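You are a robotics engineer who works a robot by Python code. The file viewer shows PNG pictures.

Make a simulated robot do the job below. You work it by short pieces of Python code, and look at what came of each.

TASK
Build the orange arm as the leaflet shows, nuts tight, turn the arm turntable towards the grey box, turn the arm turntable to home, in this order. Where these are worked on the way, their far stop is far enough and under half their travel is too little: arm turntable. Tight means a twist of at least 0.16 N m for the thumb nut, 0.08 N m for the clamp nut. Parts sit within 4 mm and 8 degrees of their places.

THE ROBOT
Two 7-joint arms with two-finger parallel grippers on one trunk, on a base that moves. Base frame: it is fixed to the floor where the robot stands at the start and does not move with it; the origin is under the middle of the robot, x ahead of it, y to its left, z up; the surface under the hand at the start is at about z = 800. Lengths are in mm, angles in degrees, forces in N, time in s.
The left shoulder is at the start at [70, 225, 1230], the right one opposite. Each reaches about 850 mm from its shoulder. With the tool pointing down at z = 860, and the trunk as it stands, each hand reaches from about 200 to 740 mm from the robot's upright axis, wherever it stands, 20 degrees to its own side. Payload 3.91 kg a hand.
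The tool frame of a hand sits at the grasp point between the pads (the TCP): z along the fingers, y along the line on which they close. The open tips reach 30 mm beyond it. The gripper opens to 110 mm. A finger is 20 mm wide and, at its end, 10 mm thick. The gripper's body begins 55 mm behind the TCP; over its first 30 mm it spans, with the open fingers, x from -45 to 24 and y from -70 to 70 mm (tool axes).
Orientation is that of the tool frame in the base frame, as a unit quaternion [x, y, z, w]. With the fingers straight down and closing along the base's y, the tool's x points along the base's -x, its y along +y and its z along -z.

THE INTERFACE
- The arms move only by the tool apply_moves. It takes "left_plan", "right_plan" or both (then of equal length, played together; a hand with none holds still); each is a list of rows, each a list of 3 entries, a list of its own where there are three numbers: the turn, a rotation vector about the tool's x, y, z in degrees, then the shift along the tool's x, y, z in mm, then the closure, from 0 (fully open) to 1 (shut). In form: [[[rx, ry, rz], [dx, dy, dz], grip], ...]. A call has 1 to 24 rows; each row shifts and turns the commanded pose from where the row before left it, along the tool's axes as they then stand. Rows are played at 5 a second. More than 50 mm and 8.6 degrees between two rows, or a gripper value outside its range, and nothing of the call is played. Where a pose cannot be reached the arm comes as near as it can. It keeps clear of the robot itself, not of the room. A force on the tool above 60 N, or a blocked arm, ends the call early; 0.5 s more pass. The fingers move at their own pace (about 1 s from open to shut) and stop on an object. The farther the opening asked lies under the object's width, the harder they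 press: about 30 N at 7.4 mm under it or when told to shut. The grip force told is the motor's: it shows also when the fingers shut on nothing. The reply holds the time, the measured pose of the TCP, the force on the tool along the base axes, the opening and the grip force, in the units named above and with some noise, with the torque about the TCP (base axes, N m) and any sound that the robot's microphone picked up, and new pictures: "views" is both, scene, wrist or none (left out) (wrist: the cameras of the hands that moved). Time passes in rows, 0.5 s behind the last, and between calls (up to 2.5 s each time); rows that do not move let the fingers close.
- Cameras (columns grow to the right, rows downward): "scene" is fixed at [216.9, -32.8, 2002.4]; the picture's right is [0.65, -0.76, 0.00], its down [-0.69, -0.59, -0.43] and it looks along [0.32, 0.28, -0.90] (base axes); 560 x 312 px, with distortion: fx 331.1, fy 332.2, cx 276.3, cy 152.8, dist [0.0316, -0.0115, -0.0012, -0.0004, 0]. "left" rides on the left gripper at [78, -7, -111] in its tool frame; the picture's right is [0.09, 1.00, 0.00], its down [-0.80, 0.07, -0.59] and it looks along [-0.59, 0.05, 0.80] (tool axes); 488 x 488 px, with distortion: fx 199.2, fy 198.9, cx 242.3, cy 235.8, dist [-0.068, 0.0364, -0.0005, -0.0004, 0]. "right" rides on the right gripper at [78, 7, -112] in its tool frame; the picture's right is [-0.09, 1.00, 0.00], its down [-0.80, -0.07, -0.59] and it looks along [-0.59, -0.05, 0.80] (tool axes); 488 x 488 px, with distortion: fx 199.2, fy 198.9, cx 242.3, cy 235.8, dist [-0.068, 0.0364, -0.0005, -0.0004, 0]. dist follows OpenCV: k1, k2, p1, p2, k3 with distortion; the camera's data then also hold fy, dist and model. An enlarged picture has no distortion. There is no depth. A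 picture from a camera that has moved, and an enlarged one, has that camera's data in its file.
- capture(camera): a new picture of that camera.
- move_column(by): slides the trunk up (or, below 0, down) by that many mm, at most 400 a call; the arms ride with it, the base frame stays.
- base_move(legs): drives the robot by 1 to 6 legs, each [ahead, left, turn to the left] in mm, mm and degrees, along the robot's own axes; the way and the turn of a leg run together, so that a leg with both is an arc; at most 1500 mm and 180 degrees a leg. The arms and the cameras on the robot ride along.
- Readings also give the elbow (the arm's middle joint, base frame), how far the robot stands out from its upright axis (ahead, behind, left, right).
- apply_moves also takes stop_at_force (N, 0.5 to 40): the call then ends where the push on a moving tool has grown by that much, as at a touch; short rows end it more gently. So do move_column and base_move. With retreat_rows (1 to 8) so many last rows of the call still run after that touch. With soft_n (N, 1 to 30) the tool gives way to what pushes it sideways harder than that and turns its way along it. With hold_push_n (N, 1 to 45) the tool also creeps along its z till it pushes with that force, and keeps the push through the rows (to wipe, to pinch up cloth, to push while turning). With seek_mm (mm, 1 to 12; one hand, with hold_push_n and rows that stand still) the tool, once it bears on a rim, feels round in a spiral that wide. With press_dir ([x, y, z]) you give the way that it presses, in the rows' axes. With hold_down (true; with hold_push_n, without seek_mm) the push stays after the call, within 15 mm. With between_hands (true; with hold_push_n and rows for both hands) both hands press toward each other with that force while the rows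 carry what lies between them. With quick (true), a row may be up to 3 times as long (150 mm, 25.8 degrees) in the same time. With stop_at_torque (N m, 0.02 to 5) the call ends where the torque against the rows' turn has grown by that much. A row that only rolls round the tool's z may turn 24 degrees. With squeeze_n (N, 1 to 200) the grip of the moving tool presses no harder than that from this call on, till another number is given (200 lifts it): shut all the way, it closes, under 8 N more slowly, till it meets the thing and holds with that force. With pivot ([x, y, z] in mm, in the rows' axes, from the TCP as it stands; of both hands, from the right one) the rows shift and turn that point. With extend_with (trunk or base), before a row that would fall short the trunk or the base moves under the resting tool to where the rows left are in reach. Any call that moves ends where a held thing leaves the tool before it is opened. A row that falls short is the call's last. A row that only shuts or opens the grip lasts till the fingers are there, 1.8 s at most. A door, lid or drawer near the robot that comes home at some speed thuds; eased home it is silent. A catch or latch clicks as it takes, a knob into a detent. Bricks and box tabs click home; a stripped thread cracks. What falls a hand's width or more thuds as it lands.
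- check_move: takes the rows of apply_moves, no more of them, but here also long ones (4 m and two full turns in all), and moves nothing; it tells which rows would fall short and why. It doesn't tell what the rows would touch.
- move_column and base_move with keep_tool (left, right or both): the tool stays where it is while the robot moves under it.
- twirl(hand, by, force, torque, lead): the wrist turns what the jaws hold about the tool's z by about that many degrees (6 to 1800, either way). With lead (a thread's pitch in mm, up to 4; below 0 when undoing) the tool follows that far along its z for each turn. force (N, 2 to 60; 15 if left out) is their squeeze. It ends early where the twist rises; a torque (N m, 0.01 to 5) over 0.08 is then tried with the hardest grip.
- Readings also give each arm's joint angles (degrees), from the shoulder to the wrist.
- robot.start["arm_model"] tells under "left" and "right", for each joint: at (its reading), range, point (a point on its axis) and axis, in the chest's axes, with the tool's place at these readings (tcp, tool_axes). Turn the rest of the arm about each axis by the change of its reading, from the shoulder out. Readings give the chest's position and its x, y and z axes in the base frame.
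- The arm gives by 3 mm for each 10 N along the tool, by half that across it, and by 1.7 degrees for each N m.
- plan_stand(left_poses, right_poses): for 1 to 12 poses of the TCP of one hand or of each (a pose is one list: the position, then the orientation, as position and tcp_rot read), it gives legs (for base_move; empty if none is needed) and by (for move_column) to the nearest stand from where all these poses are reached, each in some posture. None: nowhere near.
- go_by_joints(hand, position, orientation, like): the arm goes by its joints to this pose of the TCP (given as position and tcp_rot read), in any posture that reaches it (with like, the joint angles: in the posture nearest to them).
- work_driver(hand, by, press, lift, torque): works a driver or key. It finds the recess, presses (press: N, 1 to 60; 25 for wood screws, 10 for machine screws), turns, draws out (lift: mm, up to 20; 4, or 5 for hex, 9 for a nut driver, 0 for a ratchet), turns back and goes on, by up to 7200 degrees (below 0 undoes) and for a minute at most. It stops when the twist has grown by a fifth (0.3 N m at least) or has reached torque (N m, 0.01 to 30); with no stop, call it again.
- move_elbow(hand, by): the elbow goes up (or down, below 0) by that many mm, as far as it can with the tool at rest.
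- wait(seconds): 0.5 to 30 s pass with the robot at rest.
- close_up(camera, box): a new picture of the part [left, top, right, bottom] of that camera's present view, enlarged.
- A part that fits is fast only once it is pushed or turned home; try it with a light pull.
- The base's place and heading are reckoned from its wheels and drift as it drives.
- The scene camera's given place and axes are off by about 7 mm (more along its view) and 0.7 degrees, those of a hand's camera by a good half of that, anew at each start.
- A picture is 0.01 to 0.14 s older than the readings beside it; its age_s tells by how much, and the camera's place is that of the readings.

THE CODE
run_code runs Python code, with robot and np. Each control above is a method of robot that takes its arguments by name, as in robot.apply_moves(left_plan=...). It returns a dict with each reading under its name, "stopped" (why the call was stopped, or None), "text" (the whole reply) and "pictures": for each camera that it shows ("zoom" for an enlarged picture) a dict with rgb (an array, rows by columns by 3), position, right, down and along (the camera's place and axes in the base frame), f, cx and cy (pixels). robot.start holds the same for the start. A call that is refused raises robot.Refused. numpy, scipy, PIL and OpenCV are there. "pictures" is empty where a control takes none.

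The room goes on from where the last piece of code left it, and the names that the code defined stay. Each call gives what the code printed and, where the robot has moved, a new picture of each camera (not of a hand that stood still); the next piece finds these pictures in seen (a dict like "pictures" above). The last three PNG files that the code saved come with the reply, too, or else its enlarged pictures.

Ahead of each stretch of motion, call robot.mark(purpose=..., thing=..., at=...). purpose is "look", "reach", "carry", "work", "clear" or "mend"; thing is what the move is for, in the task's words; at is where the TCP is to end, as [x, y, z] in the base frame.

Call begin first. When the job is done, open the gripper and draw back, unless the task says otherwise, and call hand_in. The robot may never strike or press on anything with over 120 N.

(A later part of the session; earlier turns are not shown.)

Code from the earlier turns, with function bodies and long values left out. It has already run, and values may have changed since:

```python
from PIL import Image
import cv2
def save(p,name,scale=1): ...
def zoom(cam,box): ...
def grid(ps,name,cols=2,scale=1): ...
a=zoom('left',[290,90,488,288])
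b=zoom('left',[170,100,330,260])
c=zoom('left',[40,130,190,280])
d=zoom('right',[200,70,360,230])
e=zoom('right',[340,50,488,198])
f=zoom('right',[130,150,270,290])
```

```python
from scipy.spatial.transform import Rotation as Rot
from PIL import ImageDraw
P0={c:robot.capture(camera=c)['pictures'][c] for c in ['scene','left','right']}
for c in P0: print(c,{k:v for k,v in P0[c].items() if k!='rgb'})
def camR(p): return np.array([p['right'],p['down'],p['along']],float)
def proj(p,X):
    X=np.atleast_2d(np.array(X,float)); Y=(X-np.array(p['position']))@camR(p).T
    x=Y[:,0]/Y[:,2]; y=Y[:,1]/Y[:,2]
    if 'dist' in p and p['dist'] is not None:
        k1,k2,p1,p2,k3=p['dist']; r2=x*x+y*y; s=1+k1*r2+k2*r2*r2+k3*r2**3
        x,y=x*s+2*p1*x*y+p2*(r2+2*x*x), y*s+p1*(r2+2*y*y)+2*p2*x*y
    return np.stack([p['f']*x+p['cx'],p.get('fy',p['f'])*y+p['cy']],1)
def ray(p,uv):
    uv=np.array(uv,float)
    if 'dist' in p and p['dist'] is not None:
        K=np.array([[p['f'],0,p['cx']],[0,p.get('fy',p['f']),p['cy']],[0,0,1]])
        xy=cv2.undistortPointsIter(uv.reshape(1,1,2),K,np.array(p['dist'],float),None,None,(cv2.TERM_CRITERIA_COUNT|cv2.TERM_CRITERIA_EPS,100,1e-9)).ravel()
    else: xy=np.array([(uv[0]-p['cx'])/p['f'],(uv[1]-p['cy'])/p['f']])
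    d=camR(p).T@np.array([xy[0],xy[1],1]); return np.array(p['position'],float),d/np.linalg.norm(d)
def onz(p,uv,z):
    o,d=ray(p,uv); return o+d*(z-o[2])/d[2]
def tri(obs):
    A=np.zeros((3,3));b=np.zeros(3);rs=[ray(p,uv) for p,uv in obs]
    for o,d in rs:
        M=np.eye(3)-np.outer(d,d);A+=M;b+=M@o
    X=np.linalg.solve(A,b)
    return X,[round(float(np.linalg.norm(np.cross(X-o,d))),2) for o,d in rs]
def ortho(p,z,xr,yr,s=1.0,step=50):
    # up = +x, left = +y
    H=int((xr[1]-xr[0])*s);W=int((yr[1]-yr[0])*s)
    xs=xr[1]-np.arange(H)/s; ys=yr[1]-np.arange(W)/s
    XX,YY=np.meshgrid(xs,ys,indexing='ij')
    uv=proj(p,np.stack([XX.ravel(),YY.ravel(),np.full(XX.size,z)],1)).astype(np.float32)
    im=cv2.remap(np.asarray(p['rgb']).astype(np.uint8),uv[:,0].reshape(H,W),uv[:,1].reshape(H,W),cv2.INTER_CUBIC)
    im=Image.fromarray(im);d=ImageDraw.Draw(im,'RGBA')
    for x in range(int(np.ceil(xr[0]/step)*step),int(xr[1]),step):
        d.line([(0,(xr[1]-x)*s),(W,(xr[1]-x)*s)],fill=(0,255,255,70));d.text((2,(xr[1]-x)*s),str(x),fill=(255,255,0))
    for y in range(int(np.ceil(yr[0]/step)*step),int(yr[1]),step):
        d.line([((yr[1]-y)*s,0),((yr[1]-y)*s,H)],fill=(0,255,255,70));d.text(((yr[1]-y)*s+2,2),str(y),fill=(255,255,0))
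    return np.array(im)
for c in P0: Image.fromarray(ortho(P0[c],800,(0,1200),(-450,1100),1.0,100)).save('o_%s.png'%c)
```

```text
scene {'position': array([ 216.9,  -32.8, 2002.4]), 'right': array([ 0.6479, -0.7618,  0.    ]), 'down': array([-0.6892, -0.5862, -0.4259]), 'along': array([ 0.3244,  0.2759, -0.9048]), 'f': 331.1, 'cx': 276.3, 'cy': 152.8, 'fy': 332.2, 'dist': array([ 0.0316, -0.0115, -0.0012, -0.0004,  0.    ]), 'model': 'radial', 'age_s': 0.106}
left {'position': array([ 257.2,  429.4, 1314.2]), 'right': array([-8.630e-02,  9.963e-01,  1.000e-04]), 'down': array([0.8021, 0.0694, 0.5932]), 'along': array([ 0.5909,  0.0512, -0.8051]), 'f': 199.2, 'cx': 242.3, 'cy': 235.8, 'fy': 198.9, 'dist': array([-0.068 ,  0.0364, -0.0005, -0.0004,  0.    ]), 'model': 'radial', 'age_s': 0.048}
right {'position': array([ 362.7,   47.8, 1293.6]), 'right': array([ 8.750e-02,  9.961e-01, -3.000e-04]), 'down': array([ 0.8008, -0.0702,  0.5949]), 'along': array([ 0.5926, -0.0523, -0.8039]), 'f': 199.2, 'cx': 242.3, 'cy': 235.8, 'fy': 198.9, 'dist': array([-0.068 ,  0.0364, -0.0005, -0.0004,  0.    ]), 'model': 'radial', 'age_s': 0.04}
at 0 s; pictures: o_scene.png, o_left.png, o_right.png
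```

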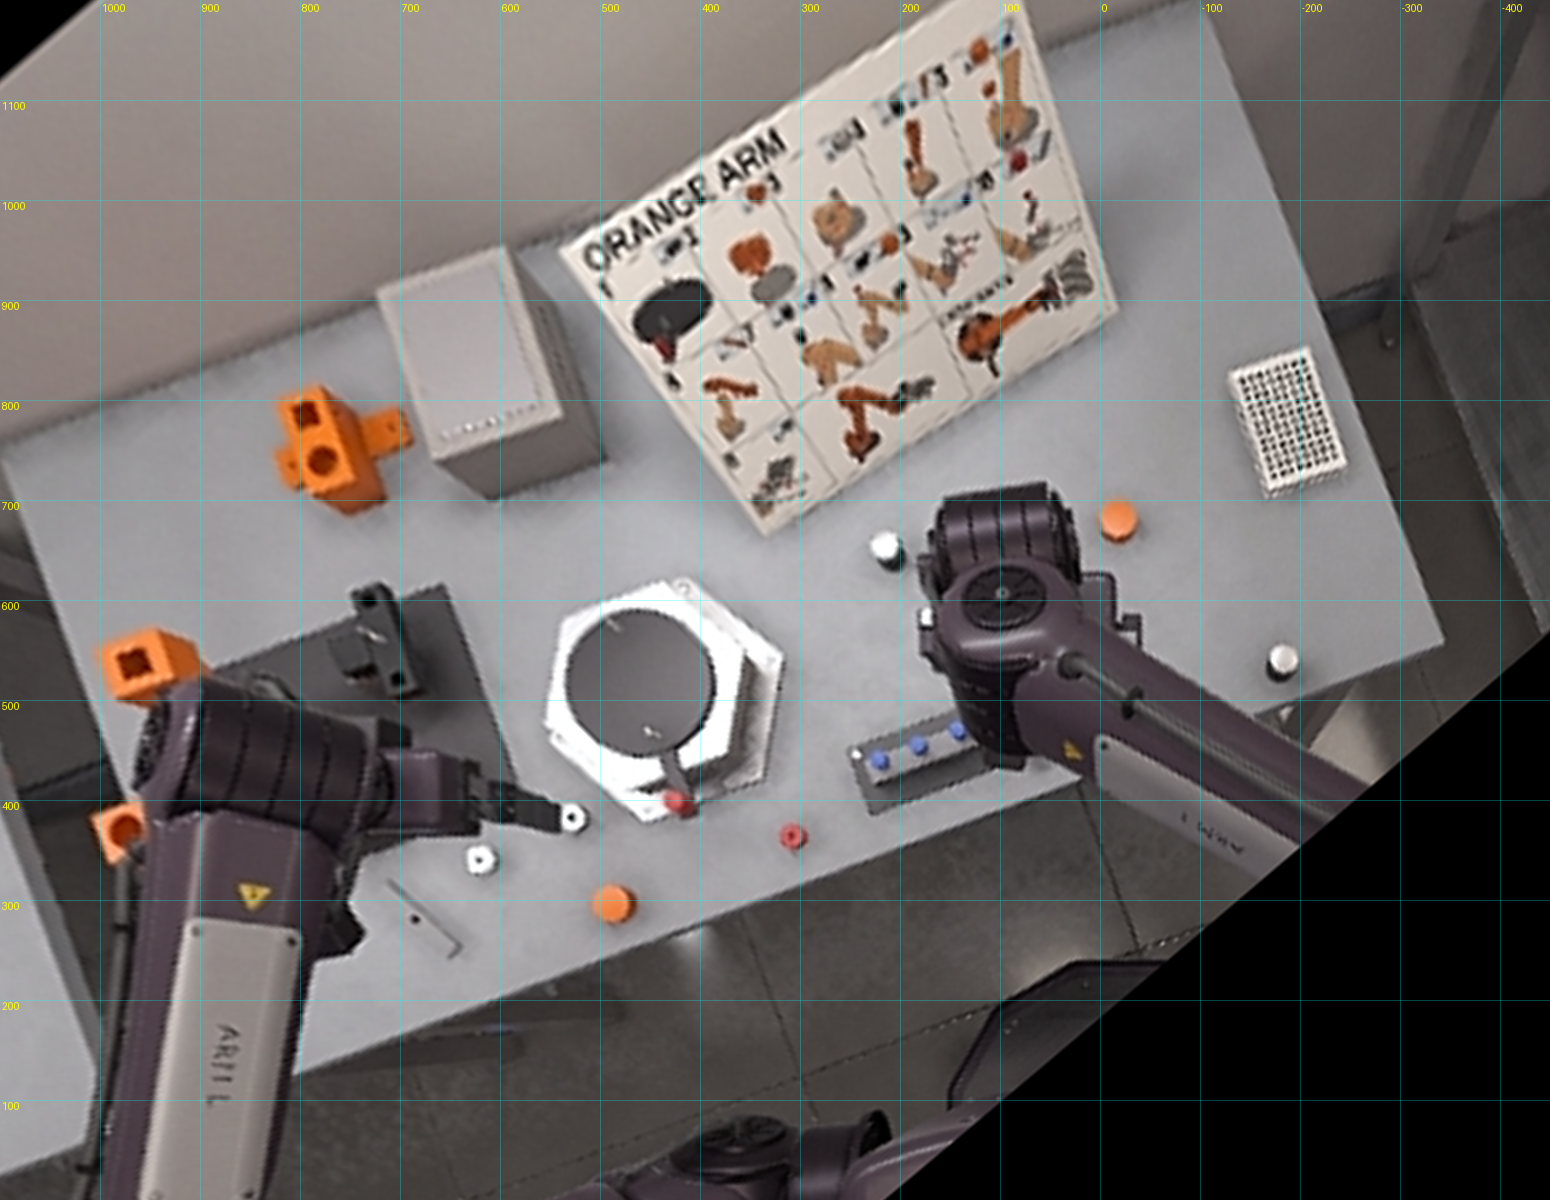

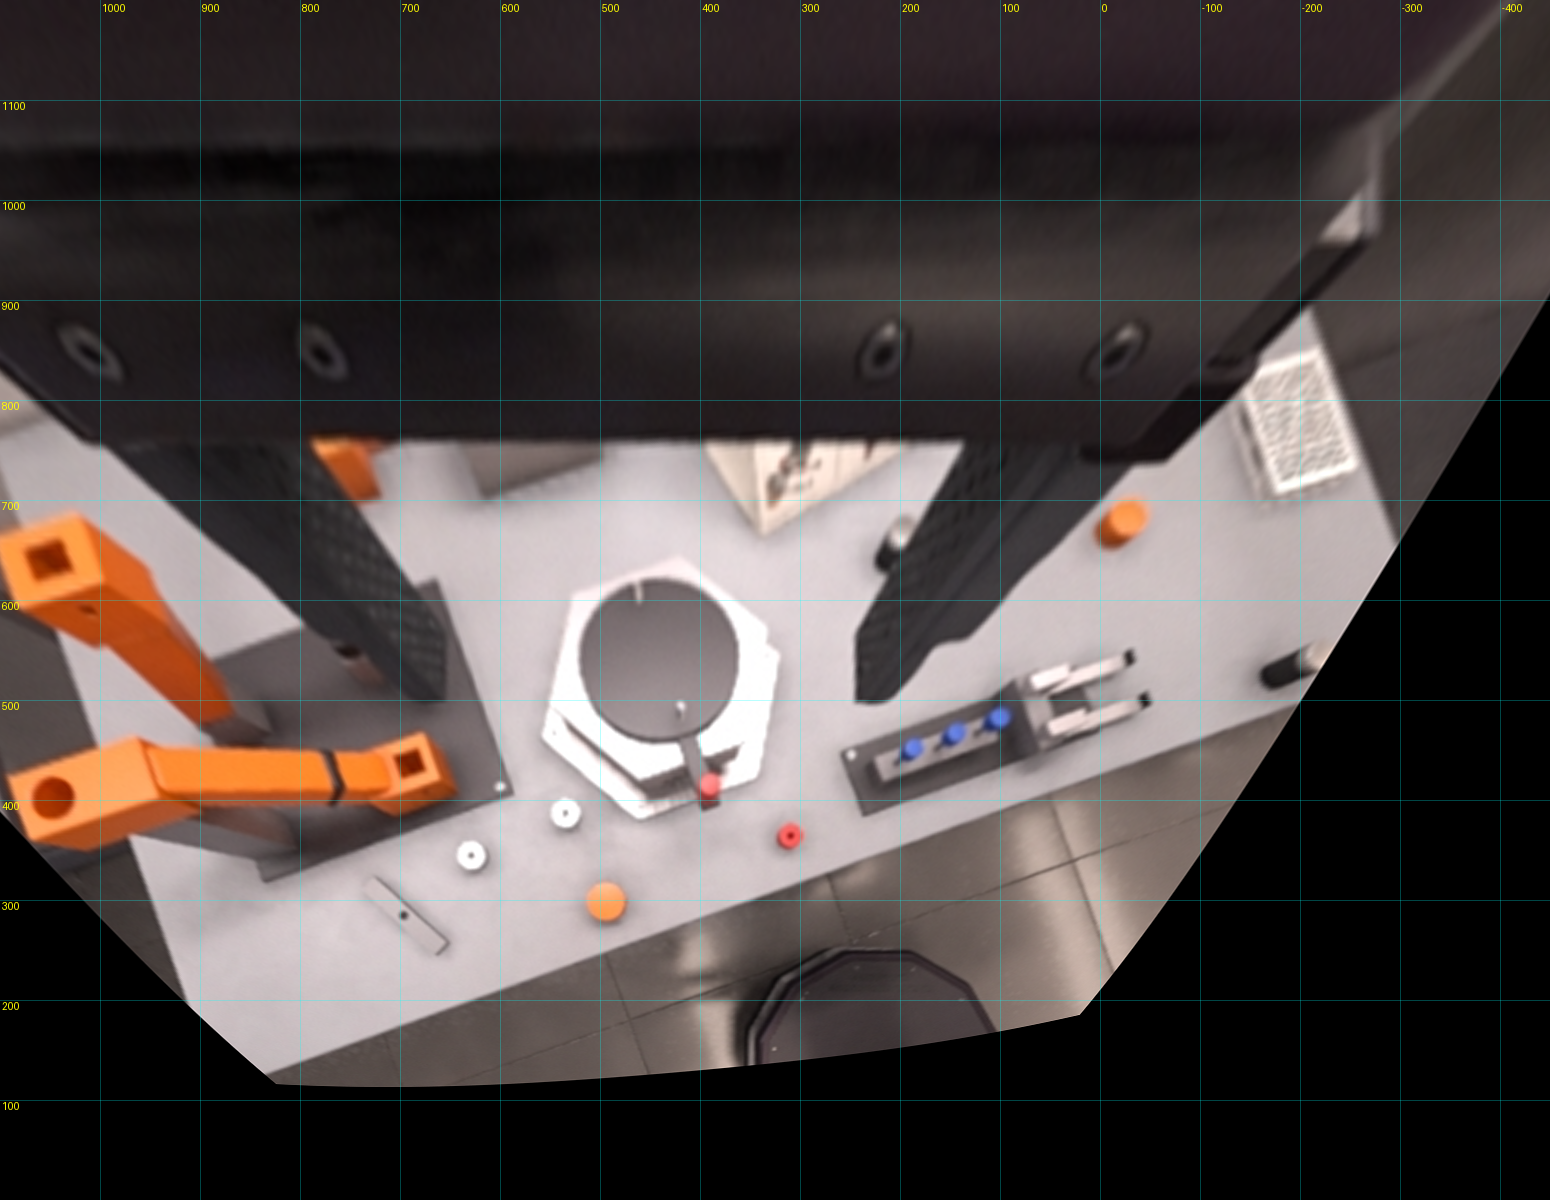

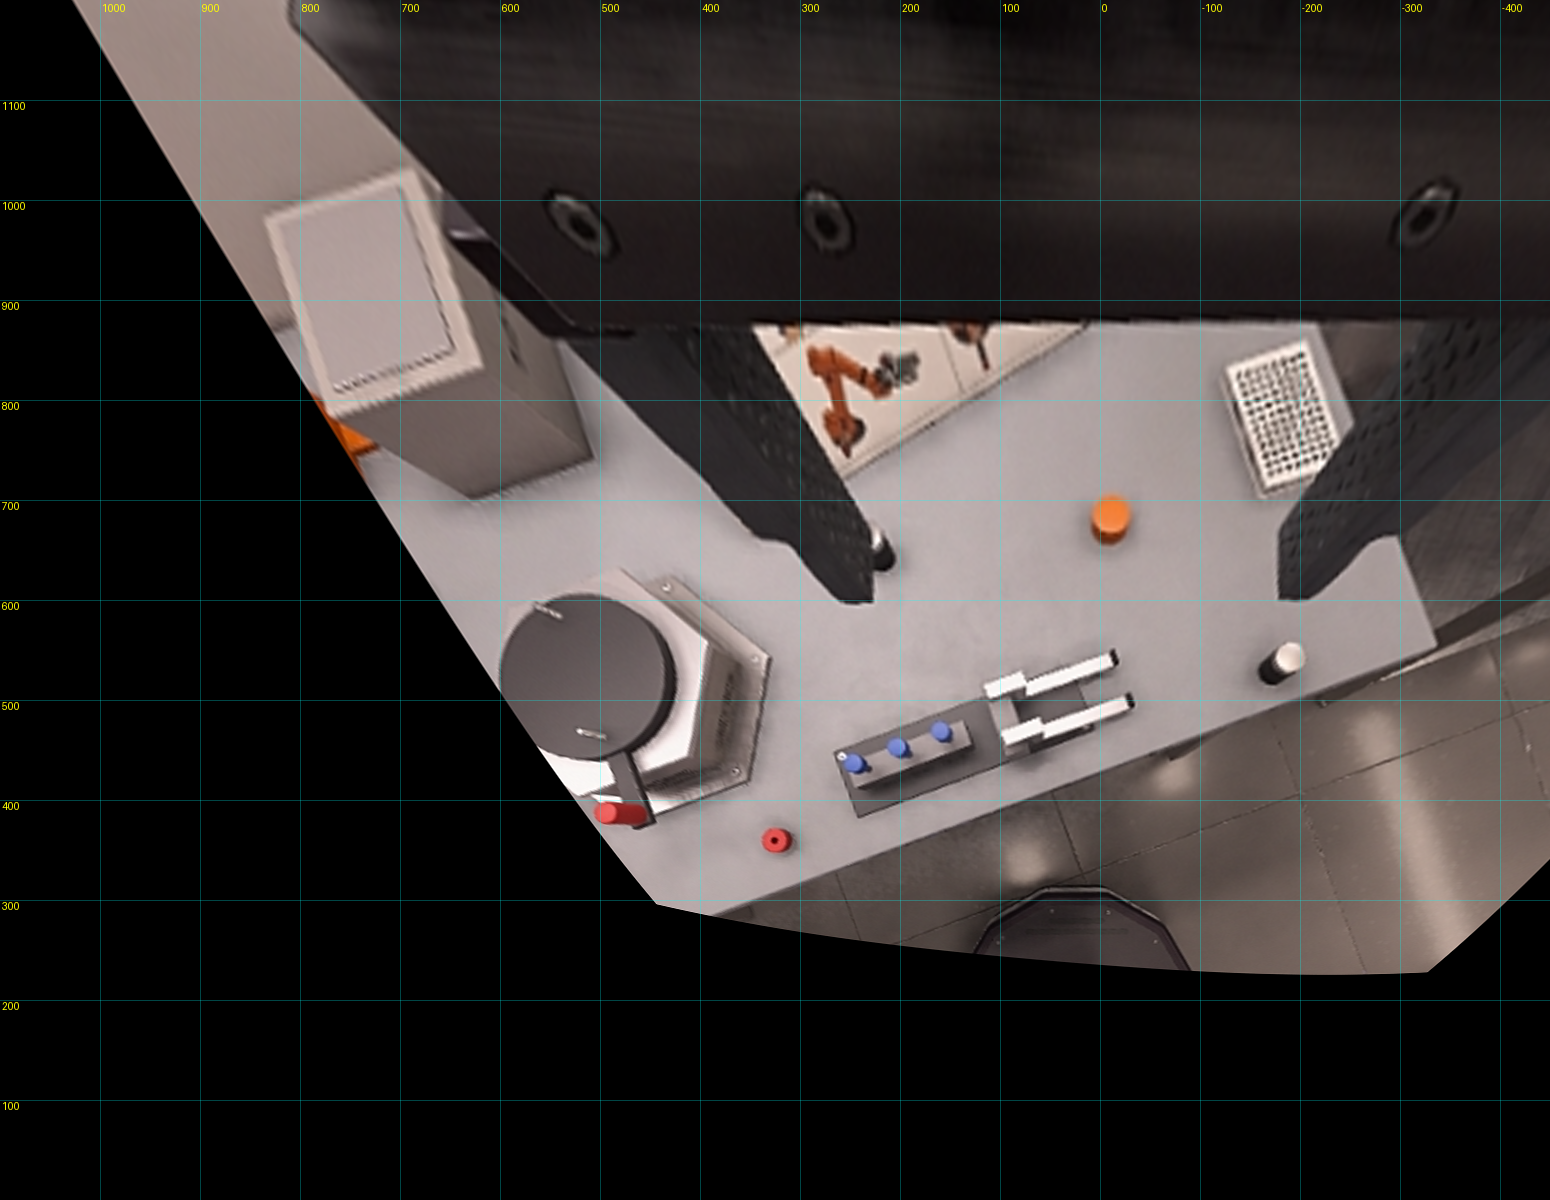

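```python
r=robot.capture(camera='left'); print(r.keys()); print(r['text'])
for i in range(5):
    p=robot.capture(camera='left')['pictures']['left']; print(p['position'],p['along'],p['right'])
```

```text
dict_keys(['stopped', 'text', 'taken', 'pictures'])
taken
[ 257.2  429.4 1314.2] [ 0.5909  0.0512 -0.8051] [-8.630e-02  9.963e-01  1.000e-04]
[ 257.2  429.4 1314.2] [ 0.5909  0.0512 -0.8051] [-8.630e-02  9.963e-01  1.000e-04]
[ 257.2  429.4 1314.2] [ 0.5909  0.0512 -0.8051] [-8.630e-02  9.963e-01  1.000e-04]
[ 257.2  429.4 1314.2] [ 0.5909  0.0512 -0.8051] [-8.630e-02  9.963e-01  1.000e-04]
[ 257.2  429.4 1314.2] [ 0.5909  0.0512 -0.8051] [-8.630e-02  9.963e-01  1.000e-04]
at 0 s; pictures: none, as the robot has not moved
```

```python
from scipy.optimize import least_squares
CAL={c:np.zeros(6) for c in ['scene','left','right']}
def fix(p,cal=None):
    # apply mount correction (in the physical camera frame) to a picture
    cal=CAL[p['cam']] if cal is None else cal
    R0=p['R0']; R1=Rot.from_rotvec(np.radians(cal[:3])).as_matrix().T@R0
    q=dict(p); q['position']=p['p0']+R0.T@cal[3:6]
    R=p['Rv']@R1; q['right'],q['down'],q['along']=R
    return q
def orth(R):
    U,_,Vt=np.linalg.svd(R); return U@Vt
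def wrap(p,cam):
    p=dict(p); p['cam']=cam; p['R0']=orth(camR(p)); p['p0']=np.array(p['position'],float); p['Rv']=np.eye(3); return fix(p)
def cap(cam): return wrap(robot.capture(camera=cam)['pictures'][cam],cam)
SZ={'scene':(560,312),'left':(488,488),'right':(488,488)}
def tile(cam,X,half,n=400,up=None,full=None,navg=1):
    full=full or cap(cam); X=np.array(X,float)
    a=X-full['position']; D=np.linalg.norm(a); a/=D
    dn=np.array(full['down']) if up is None else -np.array(up,float)
    r=np.cross(dn,a); r/=np.linalg.norm(r); dn=np.cross(a,r)
    pts=[X+half*(i*r+j*dn) for i in(-1,0,1) for j in(-1,0,1)]
    uv=proj(full,pts); W,H=SZ[cam]
    lo=uv.min(0)-1.5; hi=uv.max(0)+1.5
    w=max(hi[0]-lo[0],(hi[1]-lo[1])*W/H,W/8); h=w*H/W; c=(lo+hi)/2
    w=min(w,W);h=min(h,H)
    c[0]=np.clip(c[0],w/2,W-w/2); c[1]=np.clip(c[1],h/2,H-h/2)
    zs=[zoom(cam,[c[0]-w/2,c[1]-h/2,c[0]+w/2,c[1]+h/2]) for _ in range(navg)]
    z=wrap(zs[0],cam); rgb=np.mean([np.asarray(k['rgb'],np.float32) for k in zs],0)
    Rw=np.array([r,dn,a]); f=n/2/half*D
    Kv=np.array([[f,0,(n-1)/2],[0,f,(n-1)/2],[0,0,1]]); Kz=np.array([[z['f'],0,z['cx']],[0,z['f'],z['cy']],[0,0,1]])
    Rv=Rw@camR(z).T
    Hm=Kz@Rv.T@np.linalg.inv(Kv)
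    im=cv2.warpPerspective(rgb,Hm,(n,n),flags=cv2.INTER_CUBIC|cv2.WARP_INVERSE_MAP)
    return fix(dict(cam=cam,R0=z['R0'],p0=z['p0'],Rv=Rv,f=f,cx=(n-1)/2,cy=(n-1)/2,rgb=np.clip(im,0,255).astype(np.uint8)))
MOS={}
def mosaic(ts,name,cols=4,gamma=1.0,draw=None,ticks=True):
    n=ts[0]['rgb'].shape[0]; rows=(len(ts)+cols-1)//cols
    G=Image.new('RGB',(cols*n,rows*n))
    for k,t in enumerate(ts):
        g=gamma[k] if isinstance(gamma,(list,tuple)) else gamma
        im=Image.fromarray((255*(t['rgb']/255.)**g).astype(np.uint8))
        if draw is not None:
            S=3; big=Image.new('RGBA',(n*S,n*S),(0,0,0,0)); d=ImageDraw.Draw(big); tt=fix(t)
            for j,L in enumerate(draw):
                L=np.atleast_2d(L)
                if ((L-tt['position'])@tt['along']).min()<5: continue
                uv=(proj(tt,L)+.5)*S
                if len(uv)==1: d.ellipse([uv[0,0]-6,uv[0,1]-6,uv[0,0]+6,uv[0,1]+6],fill=(0,255,0,255))
                else: d.line([tuple(q) for q in uv],fill=(0,255,60,230),width=3)
            big=big.resize((n,n),Image.LANCZOS); im.paste(big,(0,0),big)
        G.paste(im,((k%cols)*n,(k//cols)*n))
    if ticks:
        d=ImageDraw.Draw(G,'RGBA')
        for x in range(0,G.width,50):
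            for y in range(0,G.height,50):
                d.line([(x-2,y),(x+2,y)],fill=(0,255,255,200)); d.line([(x,y-2),(x,y+2)],fill=(0,255,255,200))
        for x in range(0,G.width,100): d.text((x+3,1),str(x),fill=(255,255,0))
        for y in range(100,G.height,100): d.text((2,y+2),str(y),fill=(255,255,0))
    G.save(name+'.png'); MOS[name]=(list(ts),cols,n)
def M(name,u,v):
    ts,cols,n=MOS[name]; i,j=int(u//n),int(v//n); return fix(ts[j*cols+i]),np.array([u-i*n,v-j*n],float)
U=np.array([np.cos(np.radians(20)),np.sin(np.radians(20)),0]); V=np.array([-U[1],U[0],0]); Z=np.array([0,0,1.])
F0={c:cap(c) for c in CAL}
def approx(xy):  # xy: cam -> (x,y) on the z=800 map
    return tri([(F0[c],proj(F0[c],[v[0],v[1],800])[0]) for c,v in xy.items()])
G={}
G['s1']=approx({'scene':(471,455),'left':(496,419),'right':(468,522)})
G['s2']=approx({'scene':(580,491),'left':(620,463),'right':(594,566)})
G['hd']=approx({'scene':(399,428),'left':(415,390),'right':(388,496)})
G['rn']=approx({'scene':(365,308),'left':(365,310),'right':(360,326)})
G['p1']=approx({'scene':(440,222),'left':(451,187),'right':(437,246)})
G['p3']=approx({'scene':(469,142),'left':(482,100),'right':(469,159)})
G['c2']=approx({'scene':(680,-19),'left':(683,-27),'right':(686,-10)})
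G['m2']=approx({'scene':(542,-184),'right':(543,-190)})
for k in G: print(k,G[k][0].round(1),G[k][1])
ks=['s1','s2','hd','rn']
mosaic([tile(c,G[k][0],20,up=U,full=F0[c]) for c in CAL for k in ks],'a1')
ks=['p1','p3','c2']
mosaic([tile(c,G[k][0] if k!='x' else [445,252,803],25,up=U,full=F0[c]) for c in CAL for k in ks+['x']],'a2')
```

```text
s1 [447.5 418.3 904.2] [5.49, 2.82, 3.31]
s2 [547.  452.9 903.4] [6.8, 3.38, 3.96]
hd [382.8 394.7 905.7] [6.75, 3.39, 3.97]
rn [361.7 310.9 816.5] [7.5, 2.83, 5.24]
p1 [427.8 215.1 863. ] [6.33, 1.51, 5.24]
p3 [455.5 139.1 862.2] [6.12, 0.8, 5.74]
c2 [674.7 -14.4 813.3] [4.73, 2.68, 6.45]
m2 [ 537.2 -182.   816.6] [0.28, 0.28]
at 0 s; pictures: a1.png, a2.png
```

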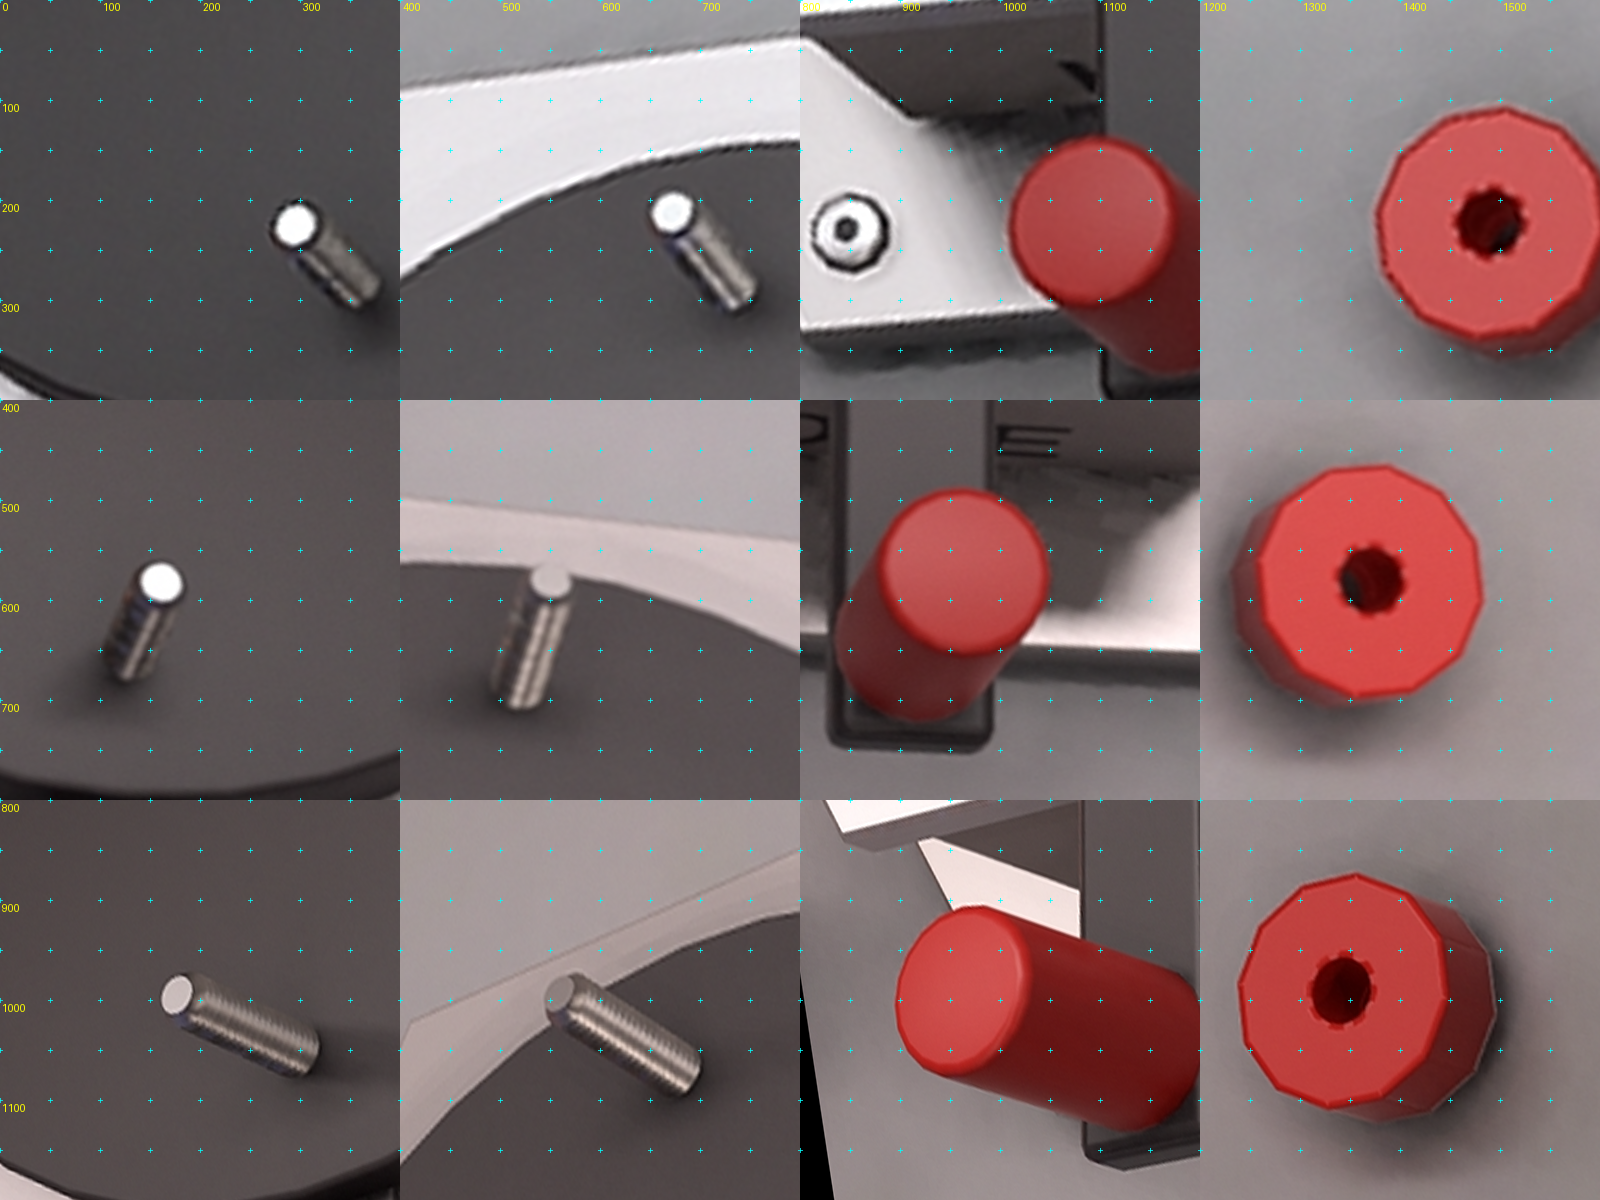

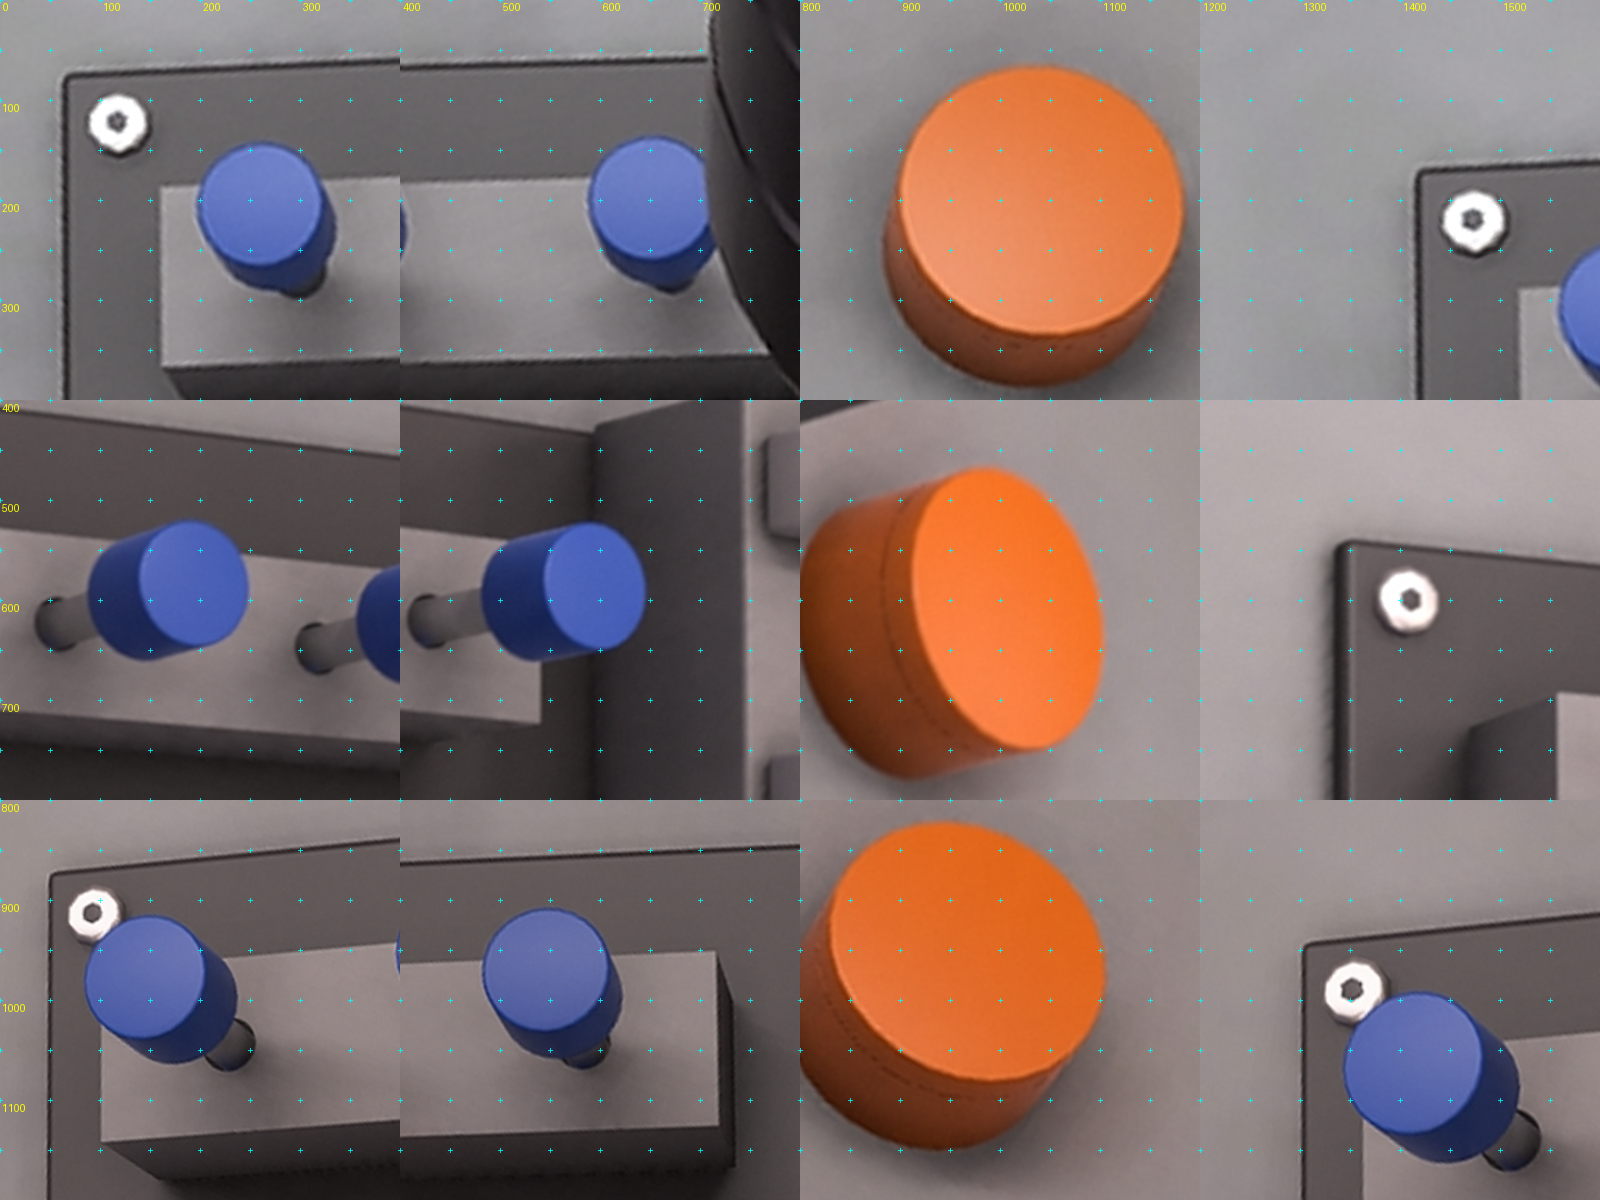

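```python
OBS={}
def add(name,mos,*uvs):
    for u,v in uvs:
        p,uv=M(mos,u,v); p={k:w for k,w in p.items() if k!='rgb'}; OBS.setdefault(name,[]).append((p,uv))
add('s1','a1',(296,224),(161,582),(177,995))
add('s2','a1',(673,213),(551,581),(560,994))
add('hd','a1',(1091,220),(964,571),(962,989))
add('rn','a1',(1490,222),(1371,580),(1342,991))
add('p1','a2',(260,204),(193,583),(145,976))
add('p3','a2',(651,198),(595,586),(545,969))
add('c2','a2',(1043,199),(1008,608),(968,951))
add('rs1','a2',(1473,219),(1411,599),(1352,989))
def bundle(verbose=True,extra=None):
    names=[k for k in OBS if len(OBS[k])>=2]; cams=list(CAL)
    X0=np.array([tri([(fix(p),uv) for p,uv in OBS[k]])[0] for k in names])
    def res(x):
        cal={c:x[6*i:6*i+6] for i,c in enumerate(cams)}; X=x[18:].reshape(-1,3); r=[]
        for k,Xk in zip(names,X):
            for p,uv in OBS[k]:
                q=fix(p,cal[p['cam']]); D=np.linalg.norm(Xk-q['position'])
                r+=list((proj(q,Xk)[0]-uv)/q['f']*D/(0.15+D*0.0002))
        for c in cams:
            s=1 if c=='scene' else .55
            r+=list(cal[c][:3]/(.45*s))+list(cal[c][3:]/(np.array([4,4,7])*s))
        if extra: r+=list(extra(dict(zip(names,X)),cal))
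        return np.array(r)
    s=least_squares(res,np.r_[np.concatenate([CAL[c] for c in cams]),X0.ravel()])
    for i,c in enumerate(cams): CAL[c]=s.x[6*i:6*i+6]
    PT=dict(zip(names,s.x[18:].reshape(-1,3)))
    if verbose:
        for c in cams: print(c,CAL[c].round(2))
        for k in names: print(k,PT[k].round(1),tri([(fix(p),uv) for p,uv in OBS[k]])[1])
    return PT
PT=bundle()
F0={c:fix(F0[c]) for c in F0}
G2={'h1':approx({'scene':(428,352),'right':(428,364)})[0],'h2':approx({'scene':(541,333),'right':(541,344)})[0],'h3':approx({'scene':(611,418),'right':(613,433)})[0],
'n1':approx({'scene':(383,529),'left':(387,535)})[0],'n2':approx({'scene':(340,621),'left':(345,629)})[0],'bar':approx({'scene':(281,685),'left':(285,696)})[0],
'ua':approx({'scene':(536,967),'left':(641,1053)})[0],'fa':approx({'scene':(370,975),'left':(403,1046)})[0],'wp':approx({'scene':(782,-187),'left':(780,-195)})[0],'m2':G['m2'][0]}
for k in G2: print(k,G2[k].round(1))
mosaic([tile(c,G2[k],20,up=U) for c in CAL for k in ['h1','h2','h3','m2']],'a1')
mosaic([tile(c,G2[k],20,up=U) for c in ['scene','left'] for k in ['n1','n2','bar']]+[tile(c,G2[k],40,up=U) for c in ['scene','left'] for k in ['ua','fa']],'a2')
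mosaic([tile(c,G2['wp'],80,n=560,up=U) for c in CAL],'a3',3)
```

```text
scene [ 0.26 -0.28  0.48 -1.56 -2.03  0.35]
left [-0.09  0.13 -0.33 -0.31  0.36 -2.16]
right [ 0.02 -0.17  0.18 -0.41 -0.59  2.51]
s1 [450.6 422.6 899.4] [0.09, 0.06, 0.05]
s2 [551.4 459.4 898.7] [0.07, 0.05, 0.03]
hd [385.3 398.5 903.9] [0.02, 0.01, 0.02]
rn [362.8 314.  819.2] [0.03, 0.08, 0.07]
p1 [428.9 218.5 869.4] [0.1, 0.02, 0.08]
p3 [456.1 143.6 869.8] [0.02, 0.01, 0.03]
c2 [671.7  -9.  823.1] [0.07, 0.05, 0.03]
rs1 [444.4 252.8 811.7] [0.13, 0.08, 0.12]
h1 [422.6 340.8 835.6]
h2 [530.2 323.  834.2]
h3 [598.1 406.3 833.3]
n1 [387.3 536.2 787.8]
n2 [346.  637.1 774.1]
bar [290.5 767.1 662.3]
ua [ 477.3  785.8 1020. ]
fa [ 345.3  807.1 1000.3]
wp [ 776.4 -187.1  806.5]
m2 [ 537.2 -182.   816.6]
at 0 s; pictures: a1.png, a2.png, a3.png
```

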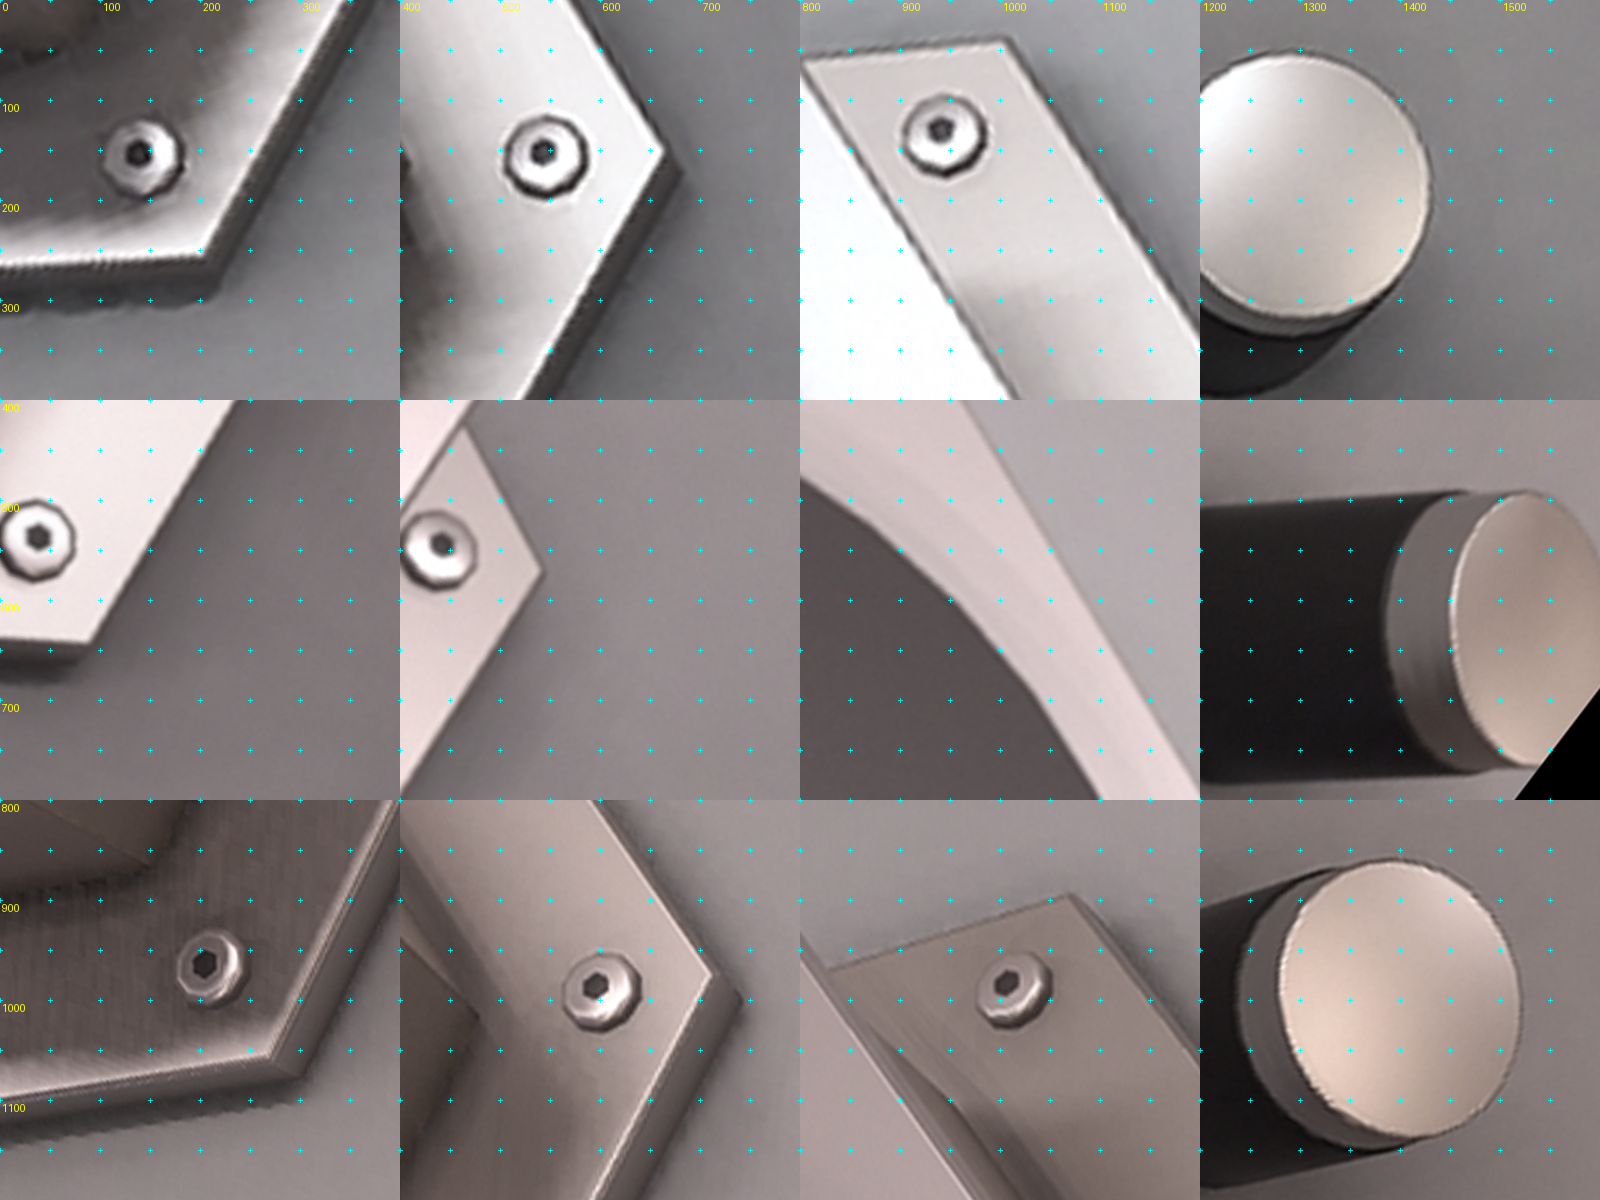

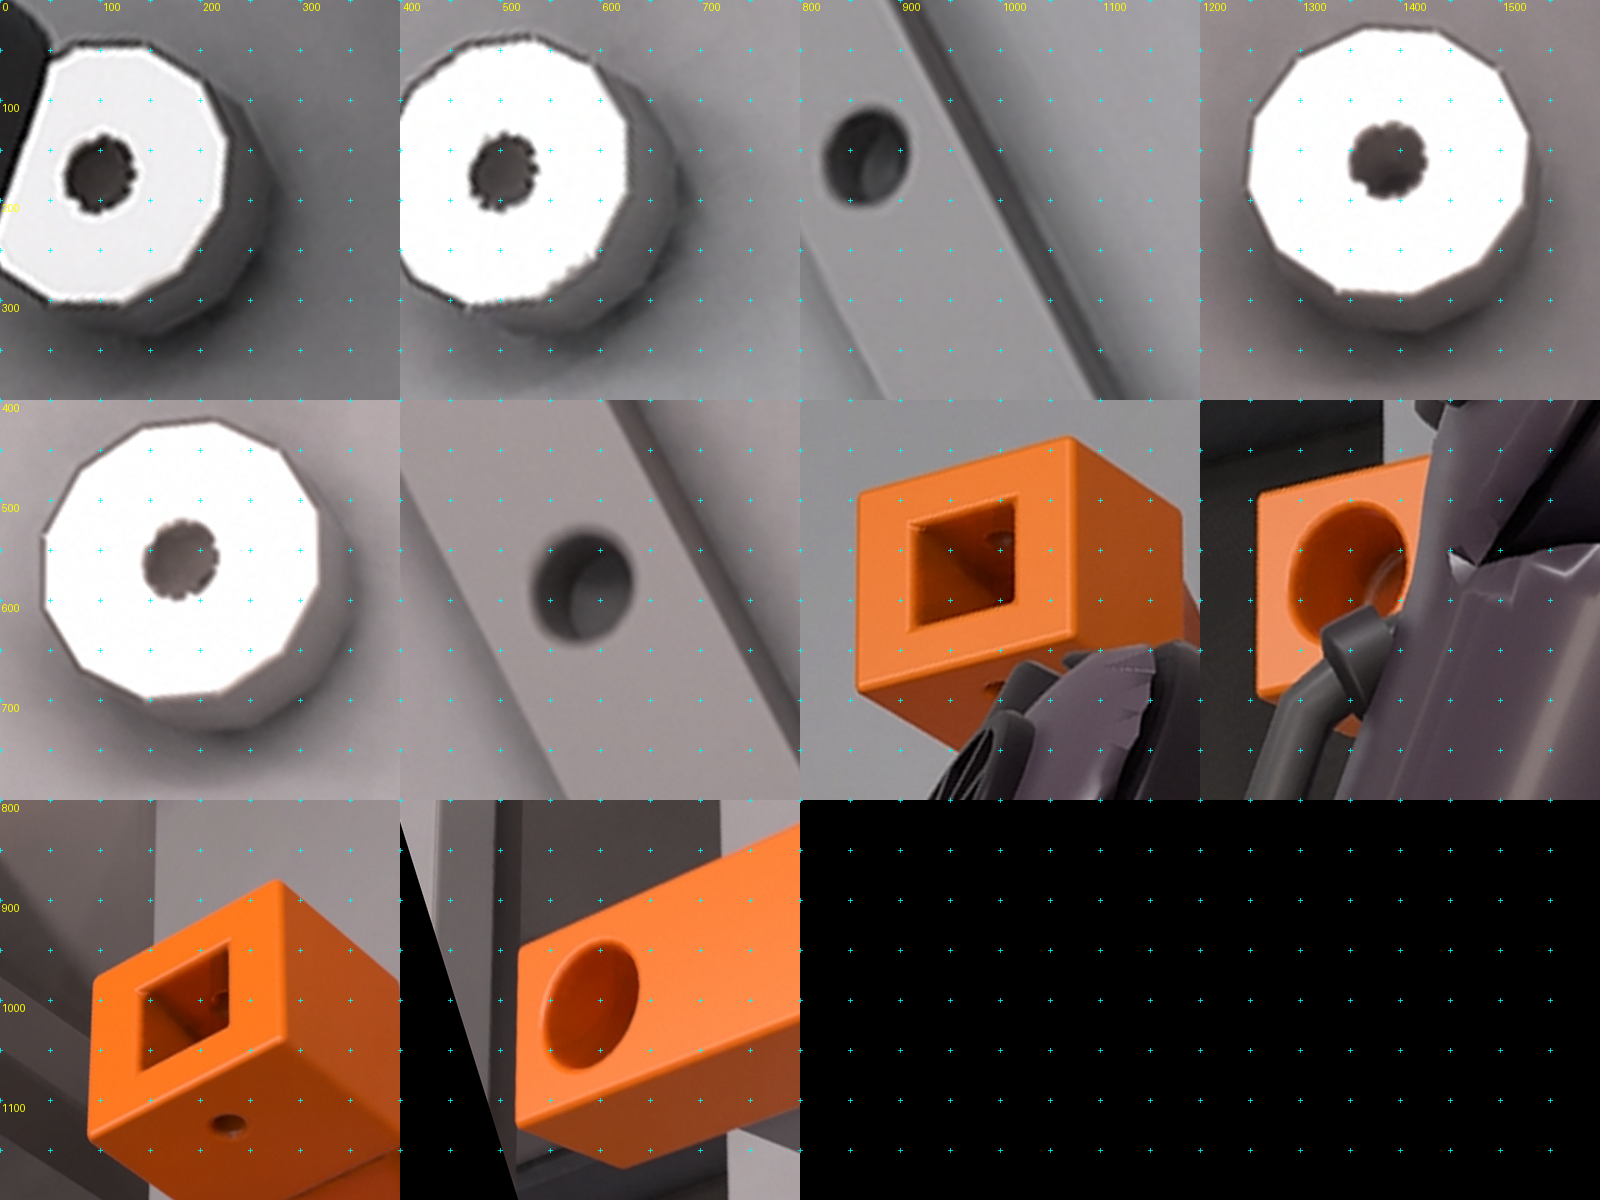

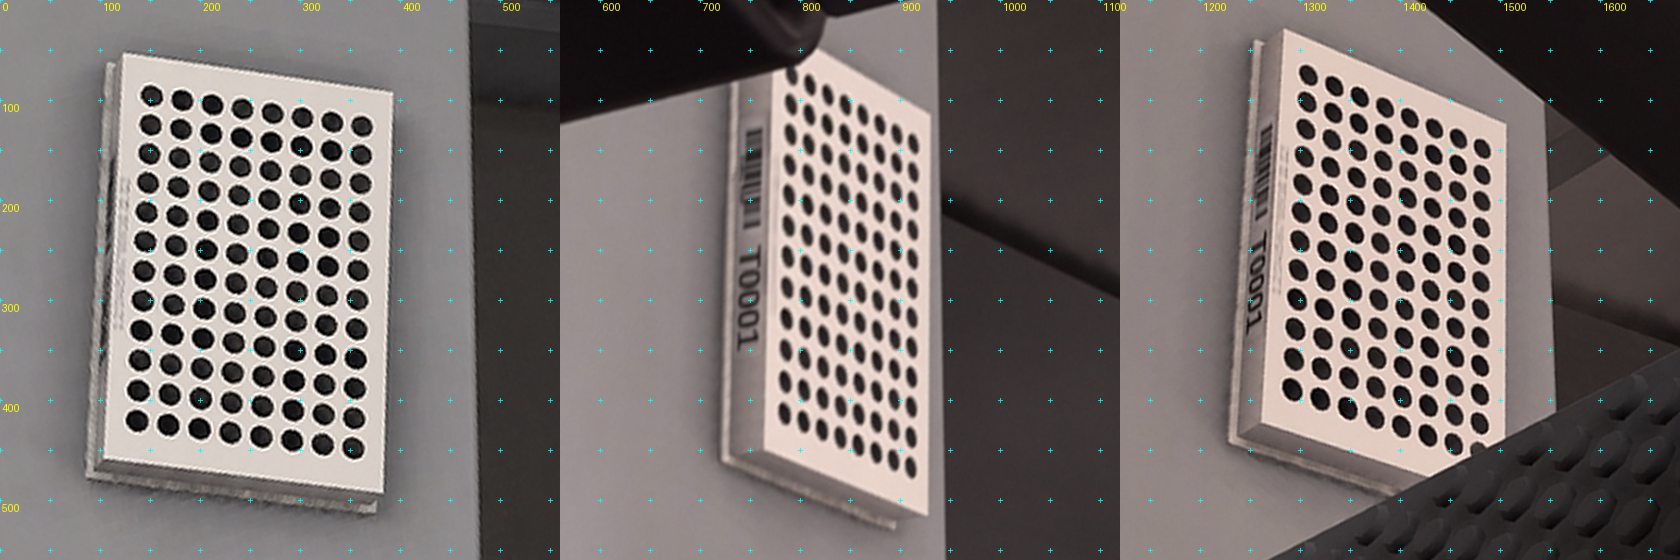

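```python
add('h1','a1',(139,155),(38,538),(205,964))
add('h2','a1',(543,153),(441,545),(596,986))
add('h3','a1',(941,130),(1007,984))
add('m2','a1',(1293,185),(1400,998))
add('n1','a2',(100,174),(1388,160))
add('n2','a2',(504,172),(181,559))
add('bar','a2',(866,157),(582,586))
add('ua1','a2',(910,524),(138,991))
add('ua2','a2',(1016,497),(229,940))
add('ua3','a2',(1015,600),(229,1026))
add('ua4','a2',(909,632),(139,1073))
add('w1','a3',(151,95),(1308,75))
add('w2','a3',(362,126),(913,143),(1482,148))
add('w3','a3',(137,421),(784,413),(1292,390))
add('w4','a3',(353,448),(910,467))
def extra(P,cal):
    r=[]
    for a,b in [('s1','s2'),('h1','h2'),('h1','h3'),('p1','p3'),('n1','n2'),('w1','w2'),('w1','w3'),('w1','w4'),('ua1','ua2'),('ua1','ua3'),('ua1','ua4')]: r.append((P[a][2]-P[b][2])/0.1)
    for a,b,d in [('w1','w2',63),('w3','w4',63),('w1','w3',99),('w2','w4',99)]: r.append((np.linalg.norm(P[a]-P[b])-d)/0.1)
    r.append((P['w1'][2]-14.4-(P['h1'][2]-6))/2)
    return r
PT=bundle(extra=extra)
F0={c:fix(F0[c]) for c in F0}
d=PT['s2']-PT['s1']; print(np.linalg.norm(d),np.degrees(np.arctan2(d[1],d[0])))
d=PT['p1']-PT['p3']; print(np.linalg.norm(d),np.degrees(np.arctan2(d[1],d[0])))
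```

```text
scene [ 0.28 -0.08  0.41 -3.49 -3.1  -2.51]
left [-0.26  0.12 -0.36  0.46  0.05 -1.67]
right [-0.16 -0.16  0.17 -1.67 -0.18  3.77]
s1 [453.2 423.3 896.4] [0.2, 0.11, 0.13]
s2 [554.4 460.2 896.4] [0.15, 0.12, 0.1]
hd [387.5 399.1 900.9] [0.13, 0.06, 0.07]
rn [365.1 313.9 815.7] [0.11, 0.03, 0.09]
p1 [431.3 217.9 866.9] [0.0, 0.04, 0.05]
p3 [458.8 142.7 867. ] [0.09, 0.07, 0.07]
c2 [675.6 -10.7 821. ] [0.07, 0.03, 0.09]
rs1 [447.2 252.4 808.5] [0.1, 0.1, 0.1]
h1 [431.7 355.5 810.8] [0.04, 0.04, 0.08]
h2 [542.3 336.5 810.8] [0.17, 0.04, 0.14]
h3 [613.8 422.3 810.8] [0.02, 0.02]
m2 [ 530.  -170.6  842.9] [0.04, 0.04]
n1 [385.4 533.8 815. ] [0.02, 0.02]
n2 [343.8 625.1 815. ] [0.0, 0.0]
bar [284.8 693.5 808.9] [0.04, 0.04]
ua1 [ 497.4  829.8 1001.7] [0.05, 0.05]
ua2 [ 506.   804.8 1001.7] [0.13, 0.13]
ua3 [ 483.8  797.  1001.7] [0.18, 0.18]
ua4 [ 475.3  821.1 1001.7] [0.5, 0.5]
w1 [ 811.8 -134.6  816.5] [0.09, 0.09]
w2 [ 831.3 -194.5  816.5] [0.1, 0.05, 0.13]
w3 [ 717.7 -165.4  816.5] [0.07, 0.08, 0.03]
w4 [ 737.2 -225.3  816.5] [0.01, 0.01]
107.71520464796471 20.03301591420559
80.07952981556294 110.08438096653975
at 0 s; pictures: none, as the robot has not moved
```

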